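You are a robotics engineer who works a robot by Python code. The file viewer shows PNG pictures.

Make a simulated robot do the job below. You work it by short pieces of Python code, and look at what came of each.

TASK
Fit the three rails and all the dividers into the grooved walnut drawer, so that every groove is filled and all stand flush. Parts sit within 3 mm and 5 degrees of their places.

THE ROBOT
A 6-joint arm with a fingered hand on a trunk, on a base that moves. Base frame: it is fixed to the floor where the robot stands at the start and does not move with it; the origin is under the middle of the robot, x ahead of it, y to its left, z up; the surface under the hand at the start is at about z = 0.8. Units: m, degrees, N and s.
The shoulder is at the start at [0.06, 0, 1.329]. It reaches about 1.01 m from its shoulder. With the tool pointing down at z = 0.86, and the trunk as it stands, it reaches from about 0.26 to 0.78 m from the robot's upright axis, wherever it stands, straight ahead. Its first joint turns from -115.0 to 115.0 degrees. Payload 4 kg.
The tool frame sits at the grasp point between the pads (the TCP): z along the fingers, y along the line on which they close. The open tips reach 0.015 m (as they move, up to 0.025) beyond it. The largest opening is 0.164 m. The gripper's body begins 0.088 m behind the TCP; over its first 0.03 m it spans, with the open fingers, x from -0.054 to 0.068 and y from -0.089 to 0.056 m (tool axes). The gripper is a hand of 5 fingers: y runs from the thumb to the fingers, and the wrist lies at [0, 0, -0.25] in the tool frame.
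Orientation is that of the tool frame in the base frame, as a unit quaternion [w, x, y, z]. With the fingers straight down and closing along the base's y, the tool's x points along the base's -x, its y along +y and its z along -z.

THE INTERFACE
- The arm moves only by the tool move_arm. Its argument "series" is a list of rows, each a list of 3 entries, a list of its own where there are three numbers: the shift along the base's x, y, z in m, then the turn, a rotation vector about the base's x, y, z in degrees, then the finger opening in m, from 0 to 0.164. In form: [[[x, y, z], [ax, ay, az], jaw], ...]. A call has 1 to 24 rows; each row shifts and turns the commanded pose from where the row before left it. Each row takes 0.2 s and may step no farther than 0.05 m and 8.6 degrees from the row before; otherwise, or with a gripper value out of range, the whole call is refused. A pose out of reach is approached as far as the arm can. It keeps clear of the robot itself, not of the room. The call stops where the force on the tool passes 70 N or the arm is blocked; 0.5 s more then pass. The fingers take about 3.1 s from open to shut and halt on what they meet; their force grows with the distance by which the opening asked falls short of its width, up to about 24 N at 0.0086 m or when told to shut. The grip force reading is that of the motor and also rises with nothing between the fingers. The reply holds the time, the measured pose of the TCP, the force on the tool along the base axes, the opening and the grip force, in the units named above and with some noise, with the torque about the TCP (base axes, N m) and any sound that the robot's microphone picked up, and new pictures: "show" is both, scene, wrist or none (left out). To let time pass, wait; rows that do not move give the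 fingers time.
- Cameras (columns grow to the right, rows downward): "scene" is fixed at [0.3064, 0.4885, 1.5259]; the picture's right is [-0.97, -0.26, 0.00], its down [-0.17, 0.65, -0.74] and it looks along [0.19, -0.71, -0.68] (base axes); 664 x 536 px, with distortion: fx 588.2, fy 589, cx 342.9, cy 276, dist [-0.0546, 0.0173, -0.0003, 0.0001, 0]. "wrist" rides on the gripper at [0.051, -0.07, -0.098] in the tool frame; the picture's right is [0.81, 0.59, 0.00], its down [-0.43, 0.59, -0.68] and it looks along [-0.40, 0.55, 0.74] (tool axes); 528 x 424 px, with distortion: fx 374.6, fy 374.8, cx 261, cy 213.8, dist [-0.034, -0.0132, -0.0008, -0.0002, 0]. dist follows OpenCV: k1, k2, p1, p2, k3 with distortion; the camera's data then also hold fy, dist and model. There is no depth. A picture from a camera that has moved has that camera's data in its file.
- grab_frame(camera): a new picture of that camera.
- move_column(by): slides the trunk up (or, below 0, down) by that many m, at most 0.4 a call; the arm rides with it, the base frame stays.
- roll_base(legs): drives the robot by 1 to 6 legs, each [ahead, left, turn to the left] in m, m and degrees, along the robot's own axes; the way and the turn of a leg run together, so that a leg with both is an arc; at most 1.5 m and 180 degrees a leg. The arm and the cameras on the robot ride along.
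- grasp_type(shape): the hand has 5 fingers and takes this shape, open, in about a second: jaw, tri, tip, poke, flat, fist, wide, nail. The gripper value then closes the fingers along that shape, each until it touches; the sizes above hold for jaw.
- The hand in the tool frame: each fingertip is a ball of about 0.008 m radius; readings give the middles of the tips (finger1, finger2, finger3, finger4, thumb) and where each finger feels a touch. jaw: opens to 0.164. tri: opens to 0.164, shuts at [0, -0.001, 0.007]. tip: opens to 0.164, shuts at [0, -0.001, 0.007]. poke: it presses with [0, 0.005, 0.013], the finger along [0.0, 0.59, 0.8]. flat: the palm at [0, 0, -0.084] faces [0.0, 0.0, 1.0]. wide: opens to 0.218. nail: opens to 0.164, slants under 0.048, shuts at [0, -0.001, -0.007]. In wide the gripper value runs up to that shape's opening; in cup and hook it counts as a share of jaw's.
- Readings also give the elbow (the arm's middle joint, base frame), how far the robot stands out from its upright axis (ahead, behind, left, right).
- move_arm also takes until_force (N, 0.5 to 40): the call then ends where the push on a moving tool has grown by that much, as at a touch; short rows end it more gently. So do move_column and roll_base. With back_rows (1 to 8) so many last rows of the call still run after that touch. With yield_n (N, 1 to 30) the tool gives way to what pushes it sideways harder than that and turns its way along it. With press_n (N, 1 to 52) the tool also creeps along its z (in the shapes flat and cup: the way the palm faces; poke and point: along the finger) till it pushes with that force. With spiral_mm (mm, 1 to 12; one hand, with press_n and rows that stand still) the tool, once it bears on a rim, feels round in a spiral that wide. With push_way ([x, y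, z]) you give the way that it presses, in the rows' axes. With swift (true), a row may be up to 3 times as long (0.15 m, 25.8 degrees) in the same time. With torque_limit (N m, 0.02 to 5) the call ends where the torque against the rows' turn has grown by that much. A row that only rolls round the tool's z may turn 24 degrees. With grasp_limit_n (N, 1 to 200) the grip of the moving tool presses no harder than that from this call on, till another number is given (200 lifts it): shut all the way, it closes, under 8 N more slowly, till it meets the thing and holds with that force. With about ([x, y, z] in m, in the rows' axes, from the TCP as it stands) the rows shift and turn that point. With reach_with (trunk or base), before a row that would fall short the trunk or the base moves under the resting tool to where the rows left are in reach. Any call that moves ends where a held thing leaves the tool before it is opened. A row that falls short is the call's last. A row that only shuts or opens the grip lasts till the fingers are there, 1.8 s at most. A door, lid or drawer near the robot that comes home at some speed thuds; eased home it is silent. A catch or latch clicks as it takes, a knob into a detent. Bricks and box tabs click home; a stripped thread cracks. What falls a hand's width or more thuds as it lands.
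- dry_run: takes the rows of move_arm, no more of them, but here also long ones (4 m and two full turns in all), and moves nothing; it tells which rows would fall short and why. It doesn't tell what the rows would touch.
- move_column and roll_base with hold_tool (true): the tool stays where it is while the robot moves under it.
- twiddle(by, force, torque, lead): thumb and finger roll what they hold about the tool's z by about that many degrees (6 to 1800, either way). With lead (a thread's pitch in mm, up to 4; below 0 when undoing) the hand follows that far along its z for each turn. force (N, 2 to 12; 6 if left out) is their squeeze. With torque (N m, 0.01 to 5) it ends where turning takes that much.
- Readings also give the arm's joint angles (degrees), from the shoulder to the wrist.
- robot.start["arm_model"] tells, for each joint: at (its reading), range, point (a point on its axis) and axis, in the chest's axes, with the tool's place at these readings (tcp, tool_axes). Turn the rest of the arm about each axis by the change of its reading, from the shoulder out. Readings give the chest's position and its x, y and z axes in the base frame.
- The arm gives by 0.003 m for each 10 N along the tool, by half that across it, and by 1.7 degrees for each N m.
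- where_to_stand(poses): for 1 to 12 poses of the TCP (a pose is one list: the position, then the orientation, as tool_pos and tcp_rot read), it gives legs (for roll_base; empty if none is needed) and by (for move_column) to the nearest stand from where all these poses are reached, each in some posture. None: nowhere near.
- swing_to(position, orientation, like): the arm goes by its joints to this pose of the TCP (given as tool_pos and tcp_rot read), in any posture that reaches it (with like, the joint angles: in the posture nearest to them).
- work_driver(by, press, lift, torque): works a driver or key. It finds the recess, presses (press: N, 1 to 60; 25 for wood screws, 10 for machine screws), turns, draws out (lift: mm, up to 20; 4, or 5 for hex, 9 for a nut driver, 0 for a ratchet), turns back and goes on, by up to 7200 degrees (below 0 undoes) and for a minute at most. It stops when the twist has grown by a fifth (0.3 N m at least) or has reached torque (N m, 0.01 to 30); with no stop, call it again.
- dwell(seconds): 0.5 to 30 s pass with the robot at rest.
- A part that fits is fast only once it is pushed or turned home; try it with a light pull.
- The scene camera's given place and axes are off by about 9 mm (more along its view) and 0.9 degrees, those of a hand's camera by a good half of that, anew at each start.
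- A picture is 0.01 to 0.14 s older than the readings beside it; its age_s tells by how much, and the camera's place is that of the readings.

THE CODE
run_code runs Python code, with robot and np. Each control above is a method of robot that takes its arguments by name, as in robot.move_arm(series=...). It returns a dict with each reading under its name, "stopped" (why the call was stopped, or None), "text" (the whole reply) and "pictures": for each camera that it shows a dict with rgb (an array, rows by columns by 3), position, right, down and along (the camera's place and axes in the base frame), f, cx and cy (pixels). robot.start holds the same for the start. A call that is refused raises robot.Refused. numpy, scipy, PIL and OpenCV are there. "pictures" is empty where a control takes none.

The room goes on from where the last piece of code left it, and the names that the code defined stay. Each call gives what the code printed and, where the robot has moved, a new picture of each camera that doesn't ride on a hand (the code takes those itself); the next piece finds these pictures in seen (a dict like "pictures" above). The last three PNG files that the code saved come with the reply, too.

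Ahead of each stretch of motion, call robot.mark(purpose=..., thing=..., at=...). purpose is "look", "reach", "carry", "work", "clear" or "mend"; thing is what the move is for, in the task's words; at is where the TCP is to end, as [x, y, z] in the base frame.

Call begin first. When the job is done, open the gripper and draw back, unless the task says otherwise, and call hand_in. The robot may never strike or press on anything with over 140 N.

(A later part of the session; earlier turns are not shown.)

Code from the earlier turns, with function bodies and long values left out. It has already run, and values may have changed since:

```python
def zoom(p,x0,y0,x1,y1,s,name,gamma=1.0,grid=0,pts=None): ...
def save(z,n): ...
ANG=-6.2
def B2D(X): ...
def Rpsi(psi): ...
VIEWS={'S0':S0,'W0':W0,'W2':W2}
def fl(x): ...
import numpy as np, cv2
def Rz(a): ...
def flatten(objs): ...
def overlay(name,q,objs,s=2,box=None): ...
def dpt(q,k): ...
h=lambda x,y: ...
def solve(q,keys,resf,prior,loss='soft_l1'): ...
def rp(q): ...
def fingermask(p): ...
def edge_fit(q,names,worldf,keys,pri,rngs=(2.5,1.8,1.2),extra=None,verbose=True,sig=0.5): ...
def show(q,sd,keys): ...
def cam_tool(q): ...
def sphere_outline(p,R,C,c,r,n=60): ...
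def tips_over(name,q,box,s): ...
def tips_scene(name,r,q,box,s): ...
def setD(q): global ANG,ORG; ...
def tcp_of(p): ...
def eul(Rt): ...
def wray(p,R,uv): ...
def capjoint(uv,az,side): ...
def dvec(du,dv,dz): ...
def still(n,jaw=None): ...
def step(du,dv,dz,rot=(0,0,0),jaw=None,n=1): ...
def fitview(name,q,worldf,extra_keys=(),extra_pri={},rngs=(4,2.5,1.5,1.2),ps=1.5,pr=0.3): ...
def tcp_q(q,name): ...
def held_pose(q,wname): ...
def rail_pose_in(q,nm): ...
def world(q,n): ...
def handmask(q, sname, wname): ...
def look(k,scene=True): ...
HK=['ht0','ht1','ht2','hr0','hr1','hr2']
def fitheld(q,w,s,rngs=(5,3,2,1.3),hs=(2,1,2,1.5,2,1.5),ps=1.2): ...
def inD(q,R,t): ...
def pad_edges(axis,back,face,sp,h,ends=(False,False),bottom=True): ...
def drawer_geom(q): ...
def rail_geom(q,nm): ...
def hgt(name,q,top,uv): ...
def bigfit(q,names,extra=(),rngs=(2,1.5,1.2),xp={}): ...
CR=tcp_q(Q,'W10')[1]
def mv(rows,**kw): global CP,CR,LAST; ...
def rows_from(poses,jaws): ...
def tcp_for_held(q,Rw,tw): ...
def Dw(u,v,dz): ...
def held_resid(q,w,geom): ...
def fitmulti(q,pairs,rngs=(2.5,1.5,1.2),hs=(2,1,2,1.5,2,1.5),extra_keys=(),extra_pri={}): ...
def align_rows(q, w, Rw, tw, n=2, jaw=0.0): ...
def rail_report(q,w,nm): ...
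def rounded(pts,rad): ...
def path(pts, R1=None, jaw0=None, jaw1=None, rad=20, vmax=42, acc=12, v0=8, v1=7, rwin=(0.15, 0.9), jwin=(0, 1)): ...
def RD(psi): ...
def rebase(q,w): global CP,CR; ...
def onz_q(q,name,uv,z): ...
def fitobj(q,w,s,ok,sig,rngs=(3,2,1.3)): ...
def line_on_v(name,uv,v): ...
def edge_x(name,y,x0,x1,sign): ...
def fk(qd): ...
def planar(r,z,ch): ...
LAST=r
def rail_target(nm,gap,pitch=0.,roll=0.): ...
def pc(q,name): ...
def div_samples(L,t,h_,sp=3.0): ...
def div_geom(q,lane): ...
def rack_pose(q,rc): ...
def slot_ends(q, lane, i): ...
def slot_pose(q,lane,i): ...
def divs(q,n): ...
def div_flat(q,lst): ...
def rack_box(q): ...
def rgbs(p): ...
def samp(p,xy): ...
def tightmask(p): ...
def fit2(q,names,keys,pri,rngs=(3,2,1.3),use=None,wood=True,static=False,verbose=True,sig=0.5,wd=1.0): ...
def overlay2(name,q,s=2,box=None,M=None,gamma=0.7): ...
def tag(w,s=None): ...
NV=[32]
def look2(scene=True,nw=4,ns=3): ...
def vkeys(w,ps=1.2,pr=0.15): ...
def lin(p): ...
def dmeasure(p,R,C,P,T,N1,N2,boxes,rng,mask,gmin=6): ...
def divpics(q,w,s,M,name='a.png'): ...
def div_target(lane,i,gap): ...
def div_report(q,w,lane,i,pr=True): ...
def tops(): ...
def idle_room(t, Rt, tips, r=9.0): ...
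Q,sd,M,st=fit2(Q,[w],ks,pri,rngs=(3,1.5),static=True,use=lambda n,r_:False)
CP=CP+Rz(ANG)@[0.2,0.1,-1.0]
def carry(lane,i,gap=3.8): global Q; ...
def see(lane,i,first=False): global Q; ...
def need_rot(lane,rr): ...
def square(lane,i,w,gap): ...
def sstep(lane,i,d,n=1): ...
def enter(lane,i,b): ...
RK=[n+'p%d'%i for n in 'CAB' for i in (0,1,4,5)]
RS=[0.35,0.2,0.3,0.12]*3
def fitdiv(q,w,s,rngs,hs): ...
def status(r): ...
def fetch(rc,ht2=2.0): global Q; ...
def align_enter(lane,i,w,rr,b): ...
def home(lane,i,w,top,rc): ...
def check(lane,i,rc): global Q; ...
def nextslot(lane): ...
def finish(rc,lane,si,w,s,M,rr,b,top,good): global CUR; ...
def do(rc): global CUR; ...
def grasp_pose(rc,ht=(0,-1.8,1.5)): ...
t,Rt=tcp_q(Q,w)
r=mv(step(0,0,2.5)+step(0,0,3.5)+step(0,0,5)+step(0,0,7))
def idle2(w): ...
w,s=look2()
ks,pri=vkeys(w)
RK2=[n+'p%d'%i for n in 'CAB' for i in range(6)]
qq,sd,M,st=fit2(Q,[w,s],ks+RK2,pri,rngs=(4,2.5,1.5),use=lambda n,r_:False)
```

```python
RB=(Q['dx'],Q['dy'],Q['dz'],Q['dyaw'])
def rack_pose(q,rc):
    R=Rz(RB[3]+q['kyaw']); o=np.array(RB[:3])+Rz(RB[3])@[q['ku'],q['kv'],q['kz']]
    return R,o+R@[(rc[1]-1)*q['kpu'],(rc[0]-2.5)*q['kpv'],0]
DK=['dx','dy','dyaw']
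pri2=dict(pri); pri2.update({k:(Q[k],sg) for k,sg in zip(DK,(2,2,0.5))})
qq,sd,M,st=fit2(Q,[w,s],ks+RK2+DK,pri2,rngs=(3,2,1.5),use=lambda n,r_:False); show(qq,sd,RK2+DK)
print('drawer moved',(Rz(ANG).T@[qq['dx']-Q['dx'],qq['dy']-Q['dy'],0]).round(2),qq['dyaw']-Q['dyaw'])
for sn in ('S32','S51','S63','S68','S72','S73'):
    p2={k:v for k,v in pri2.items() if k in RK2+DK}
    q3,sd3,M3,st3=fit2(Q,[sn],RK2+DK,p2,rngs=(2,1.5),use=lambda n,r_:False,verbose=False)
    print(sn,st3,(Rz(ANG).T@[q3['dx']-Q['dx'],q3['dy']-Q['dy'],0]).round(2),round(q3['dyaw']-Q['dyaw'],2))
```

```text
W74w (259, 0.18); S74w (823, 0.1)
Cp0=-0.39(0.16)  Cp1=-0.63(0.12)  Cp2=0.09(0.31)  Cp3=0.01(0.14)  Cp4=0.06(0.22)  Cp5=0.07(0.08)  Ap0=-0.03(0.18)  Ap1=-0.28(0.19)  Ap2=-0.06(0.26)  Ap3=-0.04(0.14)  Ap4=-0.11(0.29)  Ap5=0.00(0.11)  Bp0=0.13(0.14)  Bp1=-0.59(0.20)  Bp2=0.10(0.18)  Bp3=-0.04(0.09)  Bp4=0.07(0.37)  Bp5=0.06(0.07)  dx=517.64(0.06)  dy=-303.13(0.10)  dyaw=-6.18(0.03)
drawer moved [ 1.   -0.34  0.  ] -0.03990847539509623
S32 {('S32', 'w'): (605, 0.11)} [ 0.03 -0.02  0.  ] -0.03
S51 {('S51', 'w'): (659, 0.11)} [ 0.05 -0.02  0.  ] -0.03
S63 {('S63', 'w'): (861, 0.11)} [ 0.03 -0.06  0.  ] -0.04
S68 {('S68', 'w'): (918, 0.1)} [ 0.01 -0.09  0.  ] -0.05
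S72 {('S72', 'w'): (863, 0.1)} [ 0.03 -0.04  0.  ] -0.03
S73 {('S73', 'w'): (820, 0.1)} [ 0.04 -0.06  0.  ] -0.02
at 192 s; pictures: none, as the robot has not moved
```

```python
Q.update({k:qq[k] for k in DK+RK+ks})
RK=[n+'p%d'%i for n in 'CAB' for i in (0,1,4,5)]
def fitdiv(q,w,s,rngs,hs):
    ks,pri=vkeys(w); pri.update({k:(q[k],sg) for k,sg in zip(HK,hs)}); st_=VIEWS[w]['div']
    pri.update({k:(0.8*q.get(k,0.),sg) for k,sg in zip(RK,RS)}); pri.update({k:(q[k],sg) for k,sg in zip(DK,(0.3,0.3,0.06))})
    q,sd,M,st=fit2(q,[w,s],ks+HK+RK+DK,pri,rngs=rngs,static=False,use=lambda n,rc:st_[rc]=='held',verbose=False)
    print('  fit',list(st.values()),'held',np.array([q[k] for k in HK]).round(2),'drawer',np.array([q[k] for k in DK]).round(2))
    return q,sd,M,st
def grasp_pose(rc,ht=(0,-1.8,1.5)):
    R,t=rack_pose(Q,rc); Rt=Rpsi(RB[3]+Q['kyaw']).as_matrix(); return t-Rt@np.array(ht,float)+Rz(ANG)@[-0.5,0.2,-0.3],Rt
EXP=dict(hr0=-0.5,hr1=0.7,ht1=-1.1); OFF=np.array([-0.1,0.6,0.])
do((3,0)); do((3,1))
```

```text
== (3, 0) lane 2 slot 3
  t 195.9 D [-117.9  350.3  857.1] F [0.3, 0.3, -0.8] gap 0.0147 gf 0.1
  t 197.2 D [-118.1  350.4  857. ] F [0.8, -0.5, -0.2] gap 0.0038 gf 7.6
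  grasp: rack place in hand [ 0.37 -1.3   1.42] sd z 0.14 seen-cmd [ 0.58  0.19 -0.68] held [-0.95 -0.24  1.43 -1.76 -0.42  0.17] [(40, 0.31)]
  t 202.0 D [ 31.9 -75.1 918.5] F [-0.1, -0.1, 0.1] gap 0.0028 gf 8.4
  fit [(266, 0.19), (61, 0.23), (1029, 0.1), (48, 0.32)] held [-0.27  0.05  0.96 -1.73 -0.55 -0.43] drawer [ 517.6  -303.1    -6.15]
W76 rot [-1.12 -1.06 -0.41] bottom mid [0.17 1.06 3.25] ends v 1.25 0.86 top [-0.75  2.04 53.04] seen-cmd [-0.03  0.86 -1.03] [ 0.1   0.19 -0.05]
shift [ 0.75 -2.07 -1.63] turn [1.13 1.05 0.41]
  t 203.1 D [ 32.8 -74.9 910.8] F [0.3, 0.2, -0.7] gap 0.0026 gf 8.2
  fit [(268, 0.19), (57, 0.14), (1019, 0.1), (42, 0.4)] held [-0.26  0.18  0.75 -2.76 -0.05 -0.13] drawer [ 517.61 -303.1    -6.14]
W77 rot [-1.36  0.35 -0.03] bottom mid [-0.47 -0.6  -4.32] ends v -0.59 -0.62 top [-0.17  0.58 45.47] seen-cmd [-0.24  1.19 -0.58] [-0.23  0.04 -0.43]
  t 204.9 D [ 32.5 -77.  876.3] F [0.5, 1.7, -0.3] gap 0.0027 gf 8.0
  t 206.4 D [ 32.6 -77.4 876.4] F [-0.6, -0.3, 0.2] gap 0.0157 gf 0.1
  let go 11.9 mm over its seat
  seated: [ 0.07 -0.13  0.01 -0.38 -0.01  0.02] sd z 0.42 [(300, 0.19), (22, 0.22), (978, 0.1)] seen-cmd [ 0.03 -0.15 -0.72]
== (3, 1) lane 3 slot 2
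  t 210.6 D [-16.9 348.7 857.2] F [0.2, -0.2, -0.2] gap 0.0156 gf 0.1
  t 211.7 D [-16.8 348.8 857. ] F [0.4, 0.8, -0.4] gap 0.003 gf 8.4
  grasp: rack place in hand [0.92 0.56 0.94] sd z 0.12 seen-cmd [ 1.13 -1.66 -1.61] held [ 0.13 -1.45  1.42  0.11  0.52  0.04] [(42, 0.27)]
  t 215.9 D [ 99.8  -8.3 918.2] F [-0.7, -0.6, -0.4] gap 0.0032 gf 7.7
  fit [(196, 0.26), (56, 0.13), (988, 0.1), (53, 0.3)] held [ 0.47 -1.12  0.73  0.78  1.87 -0.54] drawer [ 517.56 -303.21   -6.16]
W80 rot [ 1.1   1.45 -0.87] bottom mid [-2.36  0.45  4.12] ends v 0.95 -0.05 top [-1.11 -0.51 53.9 ] seen-cmd [-0.78 -0.61 -0.38] [-0.19  0.28 -0.36]
shift [ 1.07  0.54 -2.51] turn [-1.08 -1.46  0.87]
  t 217.1 D [100.4  -8.9 908.5] F [-1.1, -0.1, 0.7] gap 0.0032 gf 7.9
  fit [(187, 0.27), (56, 0.11), (968, 0.1), (45, 0.32)] held [ 0.5  -1.29  0.43  0.8   1.87 -0.59] drawer [ 517.54 -303.2    -6.16]
W81 rot [ 0.44 -0.19 -0.12] bottom mid [-0.33 -0.28 -4.99] ends v -0.21 -0.35 top [-0.5  -0.66 44.81] seen-cmd [-0.92 -0.54 -0.67] [ 0.24  0.08 -0.41]
  t 218.8 D [101.   -7.4 882.2] F [-1.2, 1.0, 1.0] gap 0.0031 gf 8.5
  t 220.3 D [100.9  -6.9 882.3] F [0.5, -1.2, 0.0] gap 0.0144 gf 0.1
  let go 17.1 mm over its seat
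  seated: [ 0.56 -0.2   0.71 -0.36  0.11 -0.11] sd z 0.43 [(167, 0.4), (28, 0.18), (921, 0.1)] seen-cmd [-0.24  0.5   0.45]
at 220 s; pictures: scene, a.png, b.png
```

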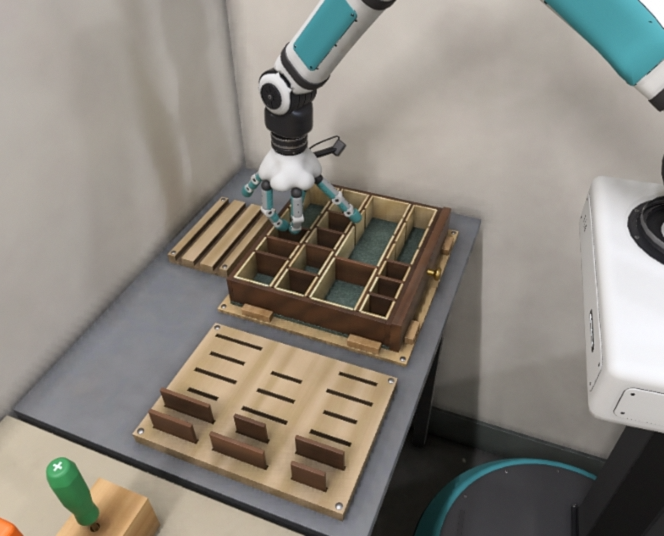

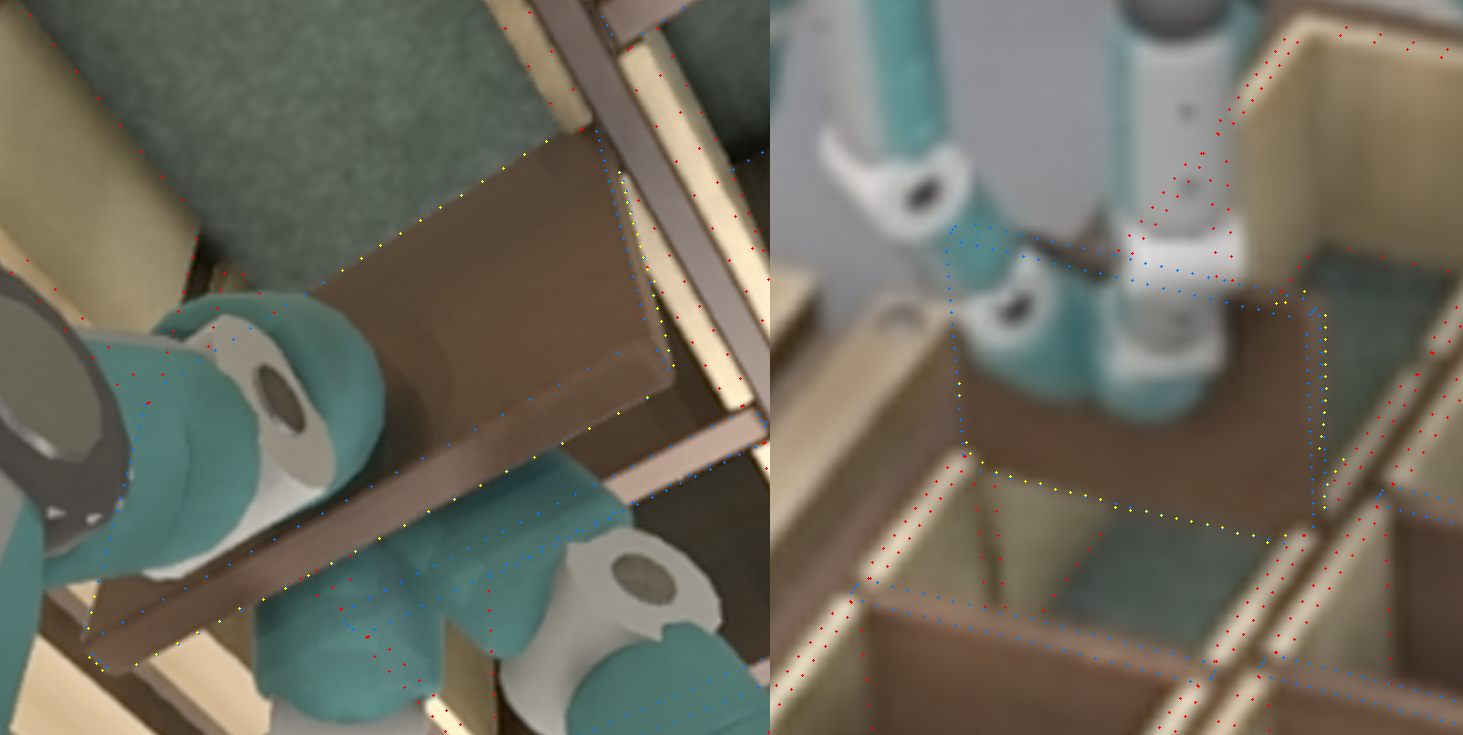

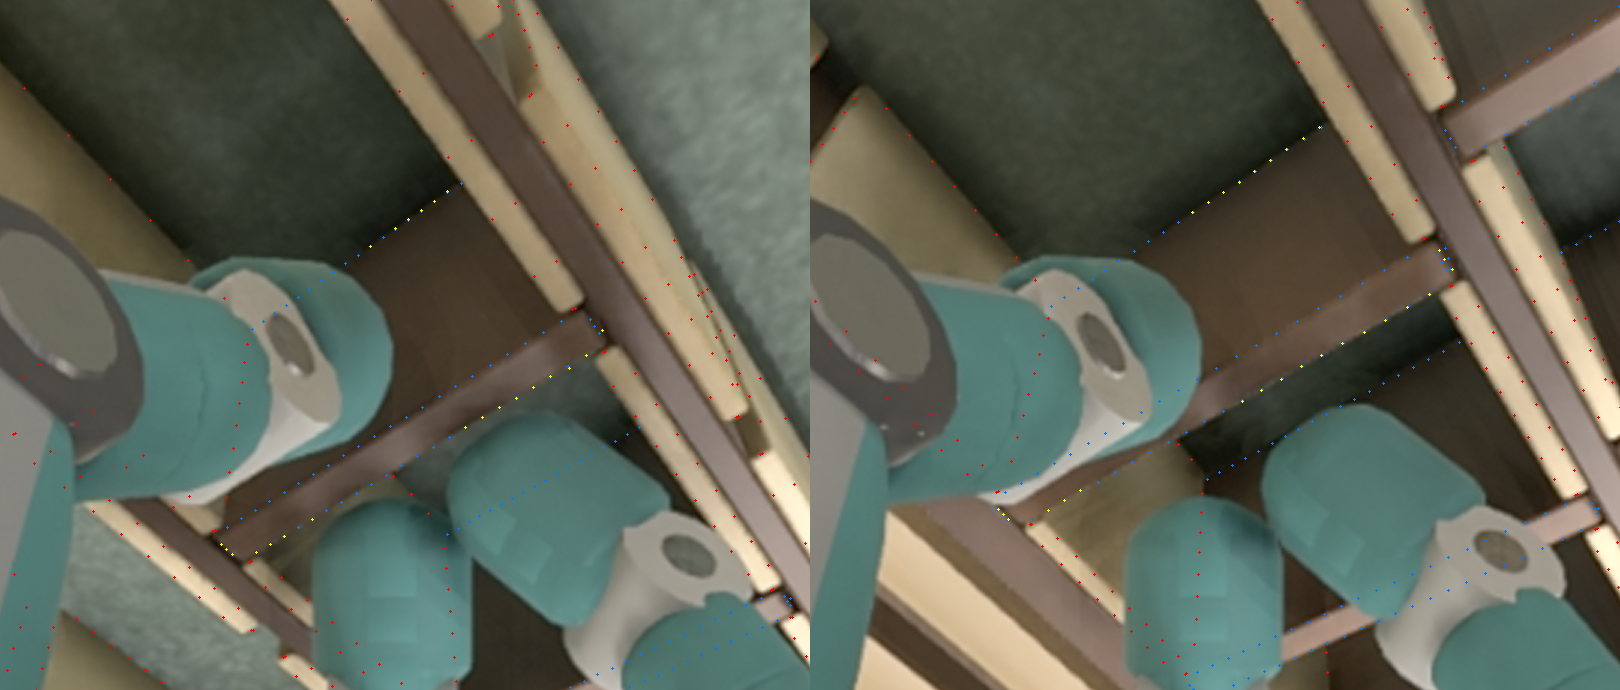

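```python
print('screwdriver block',B2D(onz_q(Q,'S0',(110,505),860)/1000),'handle',B2D(onz_q(Q,'S0',(60,468),1000)/1000))
def grasp_pose(rc,ht=(0,-1.8,1.5)):
    R,t=rack_pose(Q,rc); Rt=Rpsi(RB[3]+Q['kyaw']).as_matrix(); return t-Rt@np.array(ht,float)+Rz(ANG)@[-0.7,0.6,0.2],Rt
EXP=dict(hr0=-0.5,hr1=0.7,ht1=-1.0); OFF=np.array([-0.2,0.3,0.])
do((4,0)); do((4,1)); do((4,2))
```

```text
screwdriver block [[ 76.9255 553.1885 860.    ]] handle [[  66.4387  584.0484 1000.    ]]
== (4, 0) lane 3 slot 3
  t 224.6 D [-118.   387.1  857.5] F [0.7, -0.6, 0.1] gap 0.0142 gf 0.1
  t 225.9 D [-117.6  386.6  857.5] F [0.3, 0.2, -0.6] gap 0.0015 gf 7.9
  grasp: rack place in hand [ 0.55 -1.75  1.9 ] sd z 0.19 seen-cmd [ 0.96  0.25 -0.71] held [-0.22 -1.22  1.48 -0.36 -0.94  1.54] [(43, 0.33)]
  t 230.9 D [101.8 -57.3 918.8] F [-0.1, -0.2, 0.6] gap 0.0032 gf 8.4
  fit [(207, 0.35), (60, 0.26), (1035, 0.1), (53, 0.33)] held [-0.02 -0.72  1.13 -2.15 -1.63  1.01] drawer [ 517.55 -303.16   -6.16]
W84 rot [-1.76 -1.94 -0.63] bottom mid [ 2.39 -0.07  3.71] ends v 0.28 -0.42 top [ 0.72  1.47 53.46] seen-cmd [ 0.95  1.28 -0.49] [-0.09  0.36 -0.13]
shift [-0.67 -1.52 -2.04] turn [1.74 1.96 0.63]
  t 232.3 D [101.5 -58.6 910.7] F [0.4, -0.5, -1.6] gap 0.0032 gf 8.4
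  fit [(206, 0.32), (58, 0.14), (1033, 0.1), (45, 0.45)] held [ 0.02 -0.73  1.12 -1.99 -1.01  0.92] drawer [ 517.53 -303.17   -6.16]
W85 rot [ 0.17  0.36 -0.26] bottom mid [ 0.26 -0.27 -4.74] ends v -0.11 -0.42 top [ 0.57 -0.41 45.06] seen-cmd [ 0.97  0.35 -0.25] [-0.09  0.1  -0.25]
  t 234.1 D [100.2 -57.7 876.6] F [0.1, 1.5, 1.9] gap 0.0025 gf 7.9
  t 235.6 D [100.3 -59.3 877.4] F [0.2, 0.2, -0.1] gap 0.016 gf 0.2
  let go 11.1 mm over its seat
  seated: [ 0.1  -0.05  0.02 -0.28 -0.08  0.16] sd z 0.43 [(203, 0.38), (18, 0.32), (976, 0.1)] seen-cmd [ 0.41 -0.41 -0.24]
== (4, 1) lane 0 slot 3
  t 239.9 D [-17.4 388.7 857.7] F [0.9, 0.5, -0.4] gap 0.0155 gf 0.1
  t 241.0 D [-17.1 388.4 857.5] F [0.3, -0.7, -0.2] gap 0.0053 gf 7.9
  grasp: rack place in hand [ 0.86 -2.45  1.5 ] sd z 0.15 seen-cmd [ 1.27  0.96 -1.57] held [ 0.54 -1.11  1.26 -0.1  -0.48  0.52] [(38, 0.16)]
  t 245.6 D [-107.5  -28.5  917.4] F [0.4, 0.1, -0.4] gap 0.0048 gf 8.1
  fit [(320, 0.16), (57, 0.2), (925, 0.1), (43, 0.35)] held [ 0.25 -0.84  1.32  0.08 -0.4   1.33] drawer [ 517.64 -303.16   -6.16]
W88 rot [ 0.53 -0.95  0.73] bottom mid [0.81 1.67 2.66] ends v 1.39 1.96 top [-0.02  1.2  52.45] seen-cmd [-0.29  1.08 -1.09] [-0.03  0.15 -0.08]
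shift [ 0.04 -1.2  -1.06] turn [-0.53  0.96 -0.73]
  t 246.8 D [-107.1  -28.7  909.3] F [-0.2, -0.9, -0.3] gap 0.0049 gf 7.7
  fit [(302, 0.18), (56, 0.13), (916, 0.1), (33, 0.26)] held [-0.02 -0.45  1.22 -1.8   0.51  0.42] drawer [ 517.65 -303.18   -6.16]
W89 rot [-2.14  0.87 -1.21] bottom mid [ 0.19 -0.22 -5.67] ends v 0.27 -0.7 top [ 0.96  1.64 44.09] seen-cmd [ 0.66  1.92 -1.9 ] [-0.31  0.08 -0.35]
  t 248.8 D [-107.6  -30.2  874.3] F [-1.5, 0.5, -0.7] gap 0.0048 gf 8.4
  t 250.3 D [-107.4  -30.5  874.5] F [-0.3, -0.6, -0.4] gap 0.0147 gf 0.1
  let go 7.9 mm over its seat
  seated: [ 0.11 -0.21 -0.09 -0.3  -0.04 -0.04] sd z 0.49 [(284, 0.2), (15, 0.13), (858, 0.1)] seen-cmd [ 1.16  0.79 -0.79]
== (4, 2) lane 1 slot 1
  t 254.5 D [ 82.4 388.8 859.7] F [0.8, 1.2, 0.7] gap 0.0137 gf 0.0
  t 255.8 D [ 82.6 388.6 859.9] F [-0.4, -0.3, -0.5] gap 0.0025 gf 8.5
  grasp: rack place in hand [ 0.59 -1.29  4.12] sd z 0.29 seen-cmd [ 1.   -0.2   0.61] held [ 0.14 -0.4   3.26 -0.64 -0.69  0.04] [(44, 0.33)]
  t 260.6 D [-39.3 -51.5 918.4] F [0.3, 0.4, -0.9] gap 0.0024 gf 7.7
  fit [(325, 0.2), (58, 0.24), (953, 0.1), (57, 0.25)] held [ 0.09 -0.61  2.73 -2.18 -0.01  0.  ] drawer [ 517.63 -303.2    -6.15]
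W92 rot [-1.86 -0.81 -0.02] bottom mid [ 0.69 -1.37  2.66] ends v -1.36 -1.38 top [-0.    0.24 52.43] seen-cmd [-0.06 -0.19 -1.71] [-0.18 -0.1   0.05]
shift [ 0.04 -0.33 -1.01] turn [1.86 0.8  0.02]
  t 261.7 D [-39.8 -49.5 913. ] F [0.4, -0.4, -0.1] gap 0.0024 gf 8.1
  fit [(310, 0.18), (57, 0.14), (940, 0.1), (58, 0.29)] held [ 0.29 -0.76  2.44 -2.34 -0.17 -0.08] drawer [ 517.63 -303.19   -6.14]
W93 rot [ 0.24  0.01 -0.18] bottom mid [-0.09  0.57 -3.36] ends v 0.69 0.44 top [-0.08  0.36 46.44] seen-cmd [-0.01  0.55 -0.33] [0.22 0.07 0.01]
  t 263.5 D [-40.5 -48.7 881.9] F [-0.5, -0.4, -1.2] gap 0.0031 gf 8.1
  t 265.0 D [-40.7 -49.2 882. ] F [-0.4, 0.4, 0.3] gap 0.0158 gf 0.0
  let go 15.4 mm over its seat
  seated: [ 0.26 -0.44  1.06 -0.08 -0.12 -0.37] sd z 0.37 [(378, 0.23), (24, 0.21), (906, 0.09)] seen-cmd [-0.08  0.71 -0.43]
at 265 s; pictures: scene, a.png, b.png
```

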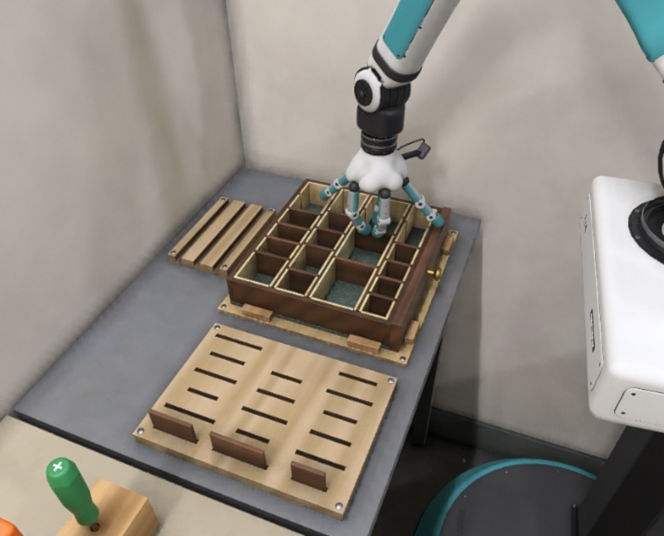

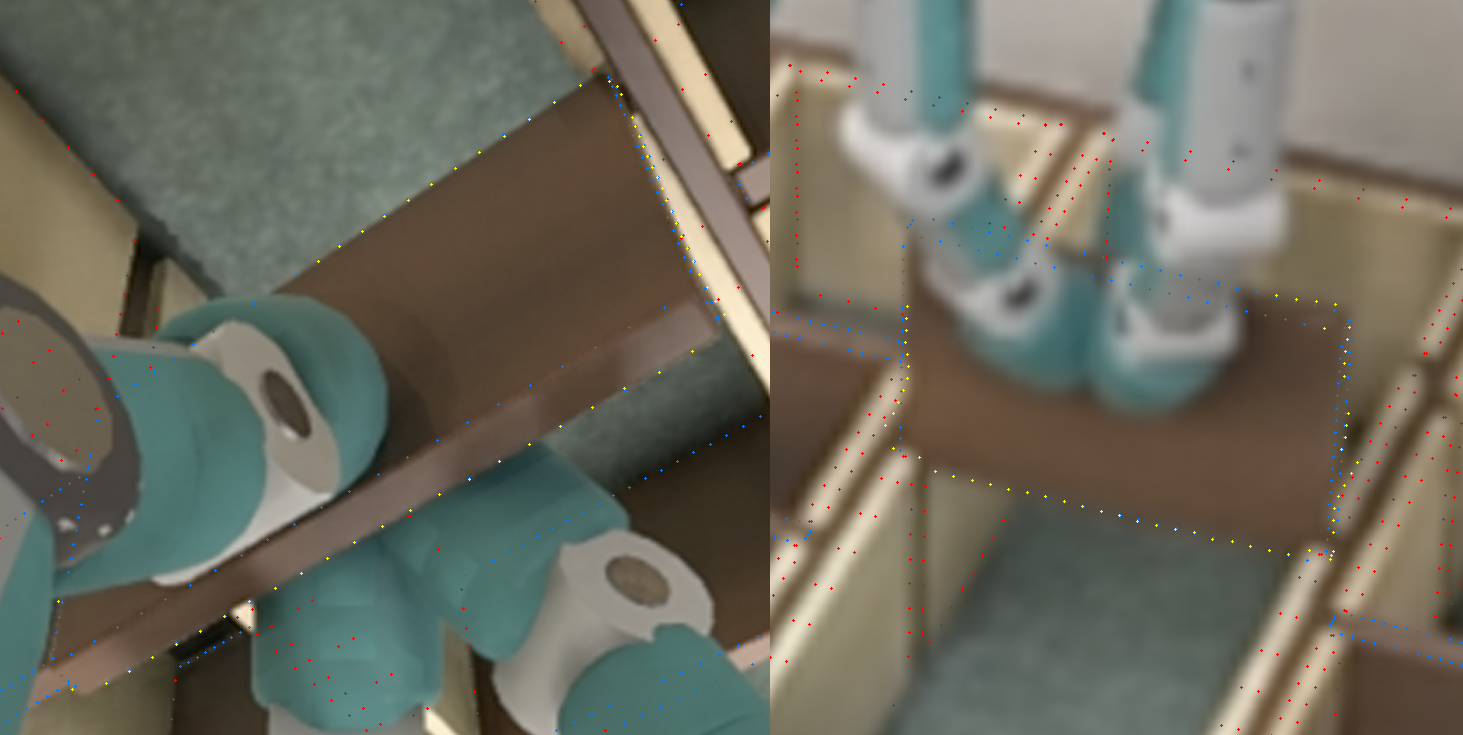

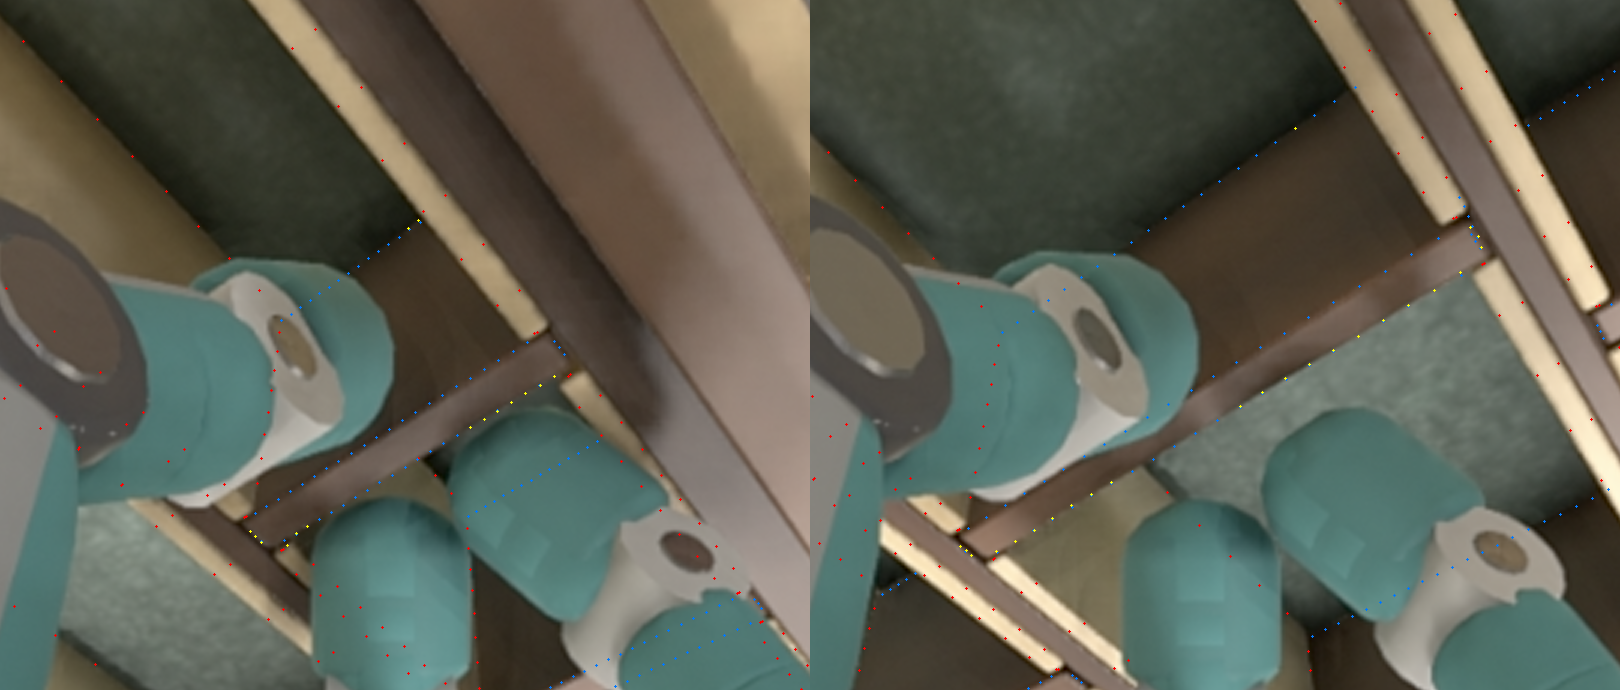

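```python
def grasp_pose(rc,ht=(0,-1.8,1.5)):
    R,t=rack_pose(Q,rc); Rt=Rpsi(RB[3]+Q['kyaw']).as_matrix(); return t-Rt@np.array(ht,float)+Rz(ANG)@[-0.7,0.3,0.1-0.3*rc[1]],Rt
EXP=dict(hr0=-1.0,hr1=0.3,ht1=-0.9); OFF=np.array([0.1,0.6,0.])
do((5,0)); do((5,1)); do((5,2))
```

```text
== (5, 0) lane 0 slot 4
  t 269.3 D [-117.   422.7  858.1] F [0.1, 0.4, 0.5] gap 0.0158 gf 0.0
  t 270.4 D [-117.2  422.7  857.8] F [-0.2, -0.6, 0.5] gap 0.004 gf 8.6
  grasp: rack place in hand [ 0.45 -2.9   2.72] sd z 1.0 seen-cmd [0.86 1.7  0.21] held [ 1.25 -1.04  2.09  1.26  0.01  1.18] [(41, 0.13)]
  t 275.4 D [-105.8  -95.1  919.6] F [-0.2, 0.4, 0.4] gap 0.0046 gf 7.6
  fit [(377, 0.17), (54, 0.17), (1033, 0.1), (41, 0.36)] held [ 0.9  -0.67  2.22 -0.32 -0.2   2.17] drawer [ 517.63 -303.15   -6.16]
W96 rot [ 0.64 -0.15  1.23] bottom mid [0.44 1.46 3.07] ends v 0.98 1.95 top [ 0.32  0.91 52.87] seen-cmd [-0.03  0.63 -0.61] [-0.05  0.36 -0.07]
shift [-0.32 -0.89 -1.48] turn [-0.64  0.17 -1.23]
  t 276.7 D [-107.6  -95.1  911.2] F [-0.1, -0.1, -1.4] gap 0.0041 gf 8.1
  fit [(384, 0.14), (53, 0.14), (1024, 0.09), (40, 0.48)] held [ 0.81 -0.78  2.29 -0.38  0.4   1.03] drawer [ 517.61 -303.12   -6.17]
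W97 rot [-0.2   0.26 -1.17] bottom mid [-0.18 -0.07 -5.  ] ends v 0.4 -0.53 top [ 0.04  0.1  44.8 ] seen-cmd [-0.05  0.85 -0.54] [-0.18  0.01 -0.22]
  t 278.7 D [-107.8  -95.   871.2] F [0.4, -0.7, 0.3] gap 0.0043 gf 8.1
  t 280.2 D [-107.8  -94.9  871.4] F [-0.9, -0.3, -0.2] gap 0.0148 gf 0.2
  let go 5.2 mm over its seat
  seated: [-0.12 -0.01 -0.18 -0.45  0.21 -0.09] sd z 0.46 [(330, 0.2), (19, 0.23), (946, 0.1)] seen-cmd [0.08 1.13 0.18]
== (5, 1) lane 1 slot 2
  t 285.0 D [-16.8 422.6 857.8] F [-0.4, -1.2, 0.3] gap 0.0148 gf 0.1
  t 286.1 D [-16.9 422.6 857.4] F [0.3, 0.6, -0.9] gap 0.0032 gf 7.8
  grasp: rack place in hand [-1.8  -1.3   1.22] sd z 1.0 seen-cmd [-1.39  0.11 -1.43] held [-0.16 -1.15  2.5   1.72 -0.08  0.61] [(43, 0.13)]
  t 291.1 D [ -39.  -103.7  917.4] F [-0.1, 0.3, -0.4] gap 0.0032 gf 8.4
  fit [(409, 0.19), (63, 0.26), (1030, 0.1), (46, 0.41)] held [ 0.14 -0.86  2.1  -0.58 -0.31  0.79] drawer [ 517.65 -303.12   -6.16]
W100 rot [ 0.46 -0.18  0.05] bottom mid [0.88 1.   2.43] ends v 0.97 1.04 top [ 0.72  0.6  52.23] seen-cmd [ 1.09  0.47 -1.77] [ 0.04  0.44 -0.11]
  t 292.1 D [ -40.5 -106.   912.1] F [0.2, -0.5, -0.1] gap 0.0032 gf 7.5
  fit [(400, 0.18), (59, 0.27), (1031, 0.1), (47, 0.51)] held [ 0.22 -0.98  1.91 -0.57 -0.49  0.67] drawer [ 517.65 -303.1    -6.17]
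W101 rot [ 0.5  -0.34 -0.1 ] bottom mid [-0.03 -0.5  -3.78] ends v -0.43 -0.57 top [-0.33 -0.93 46.02] seen-cmd [ 0.52  0.08 -0.54] [ 0.07  0.45 -0.13]
  t 294.0 D [ -41.4 -106.6  878.8] F [1.0, 0.7, 0.1] gap 0.004 gf 7.9
  t 295.7 D [ -41.2 -106.1  879.1] F [0.1, 0.8, 1.0] gap 0.0144 gf 0.0
  let go 14.1 mm over its seat
  seated: [-0.2  -0.04 -0.36 -0.48 -0.13  0.27] sd z 0.4 [(444, 0.2), (25, 0.25), (1009, 0.1)] seen-cmd [-0.26 -0.19 -0.85]
== (5, 2) lane 3 slot 4
  t 300.7 D [ 83.3 423.3 858.4] F [-0.6, 0.3, -0.5] gap 0.0144 gf 0.1
  t 302.0 D [ 82.9 422.8 858.2] F [0.5, 0.5, -0.1] gap 0.0034 gf 8.1
  grasp: rack place in hand [ 0.58 -1.67  2.25] sd z 1.0 seen-cmd [ 0.99  0.47 -0.54] held [ 0.57 -1.97  0.69  2.01  0.03  0.21] [(43, 0.13)]
  t 307.0 D [ 102.2 -107.5  916.5] F [0.3, 0.0, 0.5] gap 0.0034 gf 7.7
  fit [(207, 0.34), (59, 0.19), (1051, 0.1), (47, 0.42)] held [ 0.15 -0.83  0.89 -1.42  1.27 -0.35] drawer [ 517.56 -303.14   -6.16]
W104 rot [-0.46  1.22 -0.87] bottom mid [-0.36  0.44  2.04] ends v 0.95 -0.07 top [ 0.7   0.83 51.83] seen-cmd [ 0.21  0.66 -1.58] [-0.05  0.24 -0.2 ]
shift [-0.72 -0.84 -0.42] turn [ 0.47 -1.22  0.87]
  t 308.5 D [ 101.3 -106.9  909.9] F [-0.1, 0.5, 0.0] gap 0.0034 gf 8.6
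  fit [(203, 0.35), (60, 0.17), (1051, 0.09), (34, 0.4)] held [ 0.13 -0.89  0.77 -1.69  1.82 -0.43] drawer [ 517.54 -303.16   -6.16]
W105 rot [-0.28  0.62 -0.1 ] bottom mid [ 0.24  0.25 -4.88] ends v 0.3 0.19 top [ 0.79  0.49 44.91] seen-cmd [ 0.9   1.18 -1.59] [-0.05  0.32 -0.22]
  t 310.2 D [ 100.2 -108.9  880.8] F [-1.0, -0.7, -0.4] gap 0.0032 gf 8.5
  t 311.7 D [ 100.  -108.7  881. ] F [-0.9, -1.1, -1.0] gap 0.0151 gf 0.1
  let go 15.7 mm over its seat
  seated: [ 0.21 -0.35 -0.03 -0.46  0.24 -0.32] sd z 0.41 [(207, 0.3), (29, 0.27), (1029, 0.09)] seen-cmd [ 0.53  1.35 -1.35]
at 312 s; pictures: scene, a.png, b.png
```

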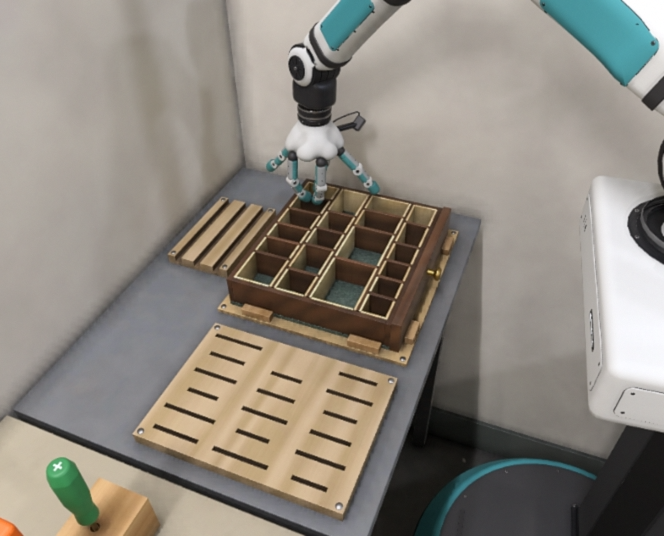

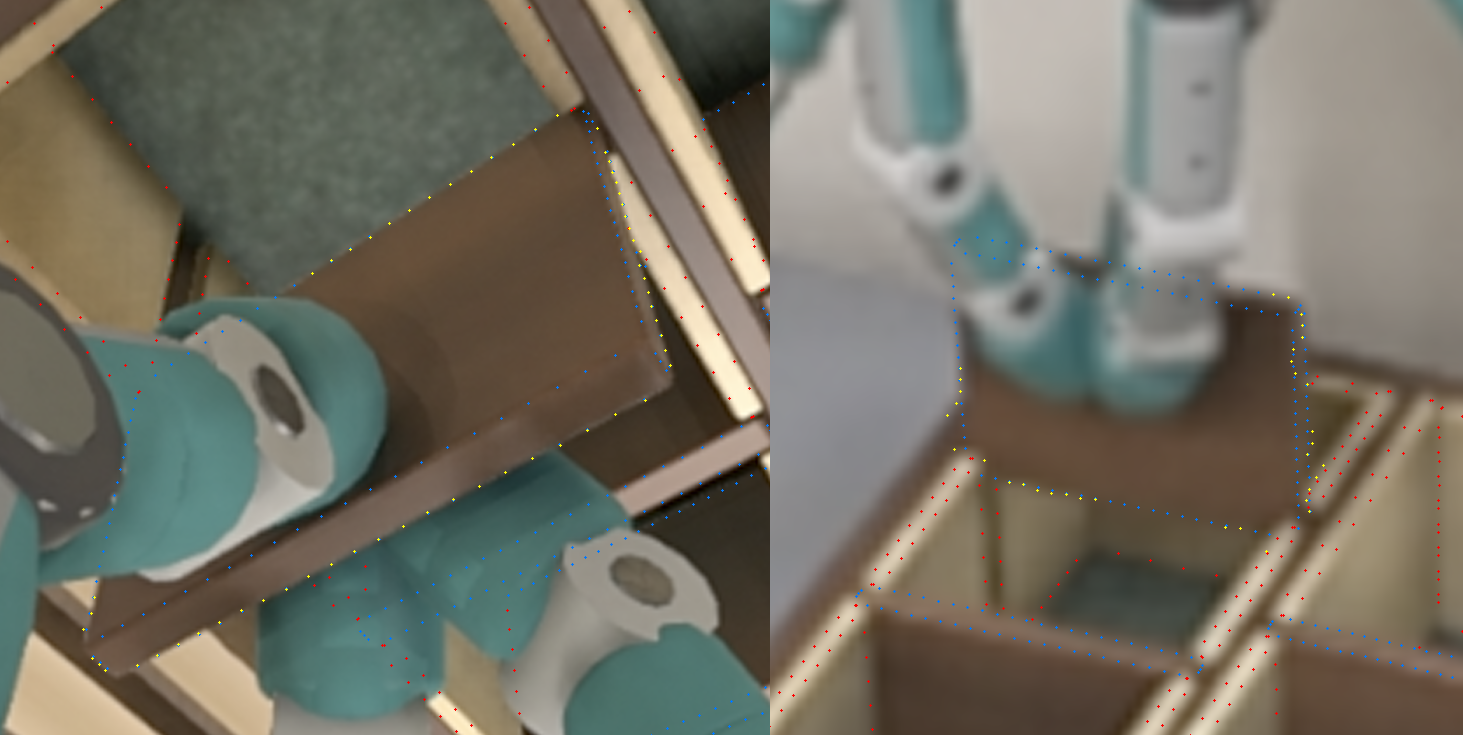

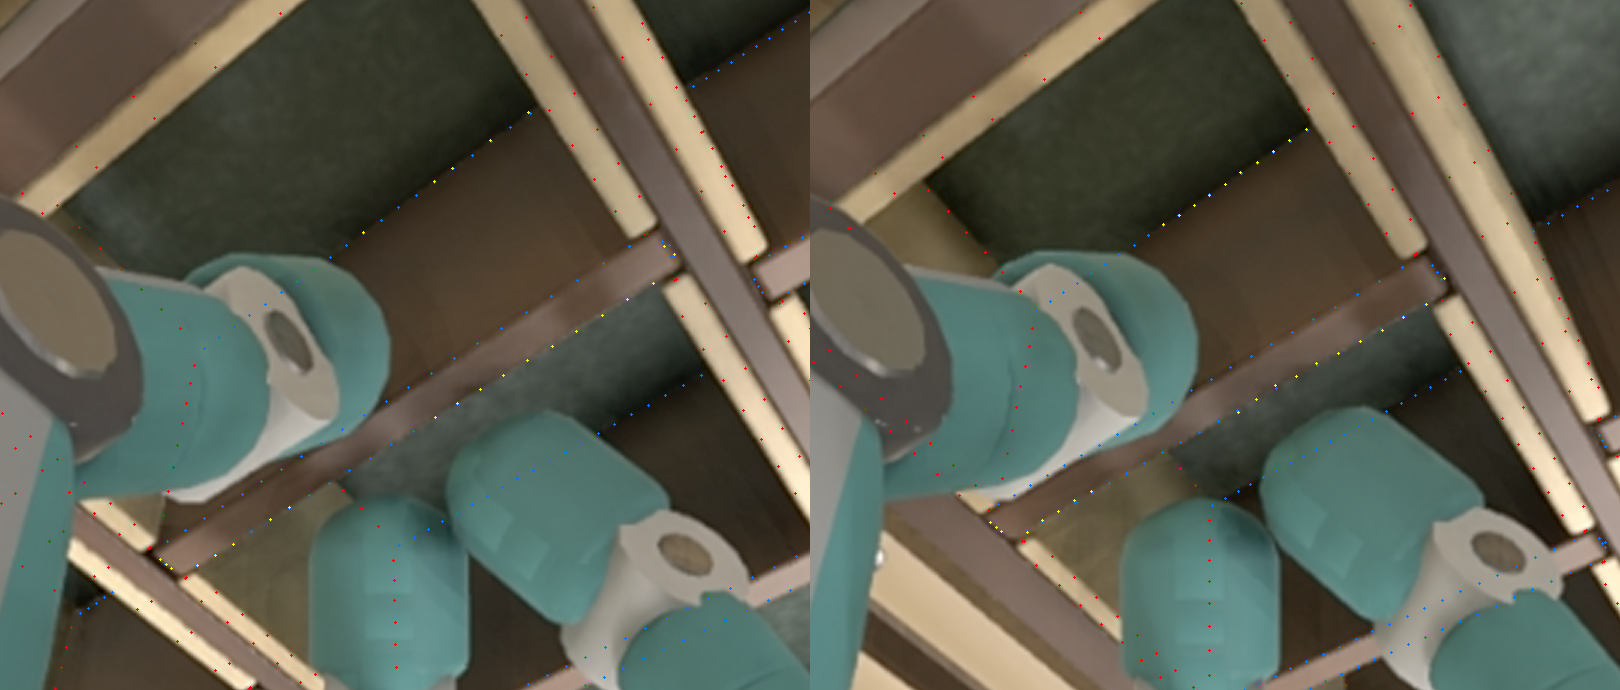

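```python
import inspect
print(CP, CR)
rows=path([CP+np.array([0,0,60.]), np.array([420,-300,1030.])], jaw1=0.164, jwin=(0.3,1))
print(len(rows))
for r in rows: print(np.round(r[0],4), np.round(r[1],2), round(r[2],4))
```

```text
[ 603.8816 -421.5851  882.5579] [[-0.9962  0.0823  0.0286]
 [ 0.083   0.9963  0.0231]
 [-0.0266  0.0254 -0.9993]]
11
[0.     0.     0.0072] [0. 0. 0.] 0.015
[0.     0.     0.0179] [0. 0. 0.] 0.015
[-0.0022  0.0015  0.0283] [0. 0. 0.] 0.015
[-0.0255  0.0169  0.0199] [0. 0. 0.] 0.0285
[-0.0291  0.0193  0.0139] [0. 0. 0.] 0.0479
[-0.0291  0.0193  0.0139] [0. 0. 0.] 0.0672
[-0.0291  0.0193  0.0139] [0. 0. 0.] 0.0866
[-0.0291  0.0193  0.0139] [0. 0. 0.] 0.1059
[-0.0215  0.0142  0.0102] [0. 0. 0.] 0.1253
[-0.0132  0.0087  0.0063] [0. 0. 0.] 0.1446
[-0.0049  0.0032  0.0023] [0. 0. 0.] 0.164
at 312 s; pictures: none, as the robot has not moved
```

```python
robot.mark(purpose='clear', thing='the walnut drawer', at=[0.42,-0.30,1.03])
rows=path([CP+np.array([0,0,60.]), np.array([420,-300,1030.])], jaw1=0.164, jwin=(0.22,1), vmax=20, acc=7)
print(len(rows))
r=mv(rows+still(2,0.164), until_force=None) if False else mv(rows+still(2,0.164))
print(r['text'])
w,s=look2()
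print(w,s)
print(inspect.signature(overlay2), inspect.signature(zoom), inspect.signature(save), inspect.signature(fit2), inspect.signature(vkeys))
save(overlay2(s,Q,5,(210,170,470,370)),'a.png')
save(overlay2(w,Q,2),'b.png')
```

```text
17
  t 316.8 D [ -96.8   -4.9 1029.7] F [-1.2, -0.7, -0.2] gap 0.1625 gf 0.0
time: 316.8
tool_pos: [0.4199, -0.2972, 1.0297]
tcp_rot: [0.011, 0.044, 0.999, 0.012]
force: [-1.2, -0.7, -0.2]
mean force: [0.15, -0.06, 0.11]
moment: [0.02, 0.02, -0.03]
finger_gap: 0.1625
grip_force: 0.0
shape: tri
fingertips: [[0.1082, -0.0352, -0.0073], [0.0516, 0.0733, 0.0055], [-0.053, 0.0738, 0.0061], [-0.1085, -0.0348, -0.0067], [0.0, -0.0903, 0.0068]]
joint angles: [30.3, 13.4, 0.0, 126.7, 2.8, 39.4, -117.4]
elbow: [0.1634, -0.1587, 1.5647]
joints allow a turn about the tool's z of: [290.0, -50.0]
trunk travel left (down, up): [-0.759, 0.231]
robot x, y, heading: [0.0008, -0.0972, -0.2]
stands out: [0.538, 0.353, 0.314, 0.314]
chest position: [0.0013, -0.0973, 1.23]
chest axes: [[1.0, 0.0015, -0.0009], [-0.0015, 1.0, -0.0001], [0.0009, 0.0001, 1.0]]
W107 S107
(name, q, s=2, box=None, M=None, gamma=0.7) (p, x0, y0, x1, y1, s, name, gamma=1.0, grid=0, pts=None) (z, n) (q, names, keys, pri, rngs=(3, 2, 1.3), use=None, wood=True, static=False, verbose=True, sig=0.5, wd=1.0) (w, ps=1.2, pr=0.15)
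at 317 s; pictures: scene, a.png, b.png
```

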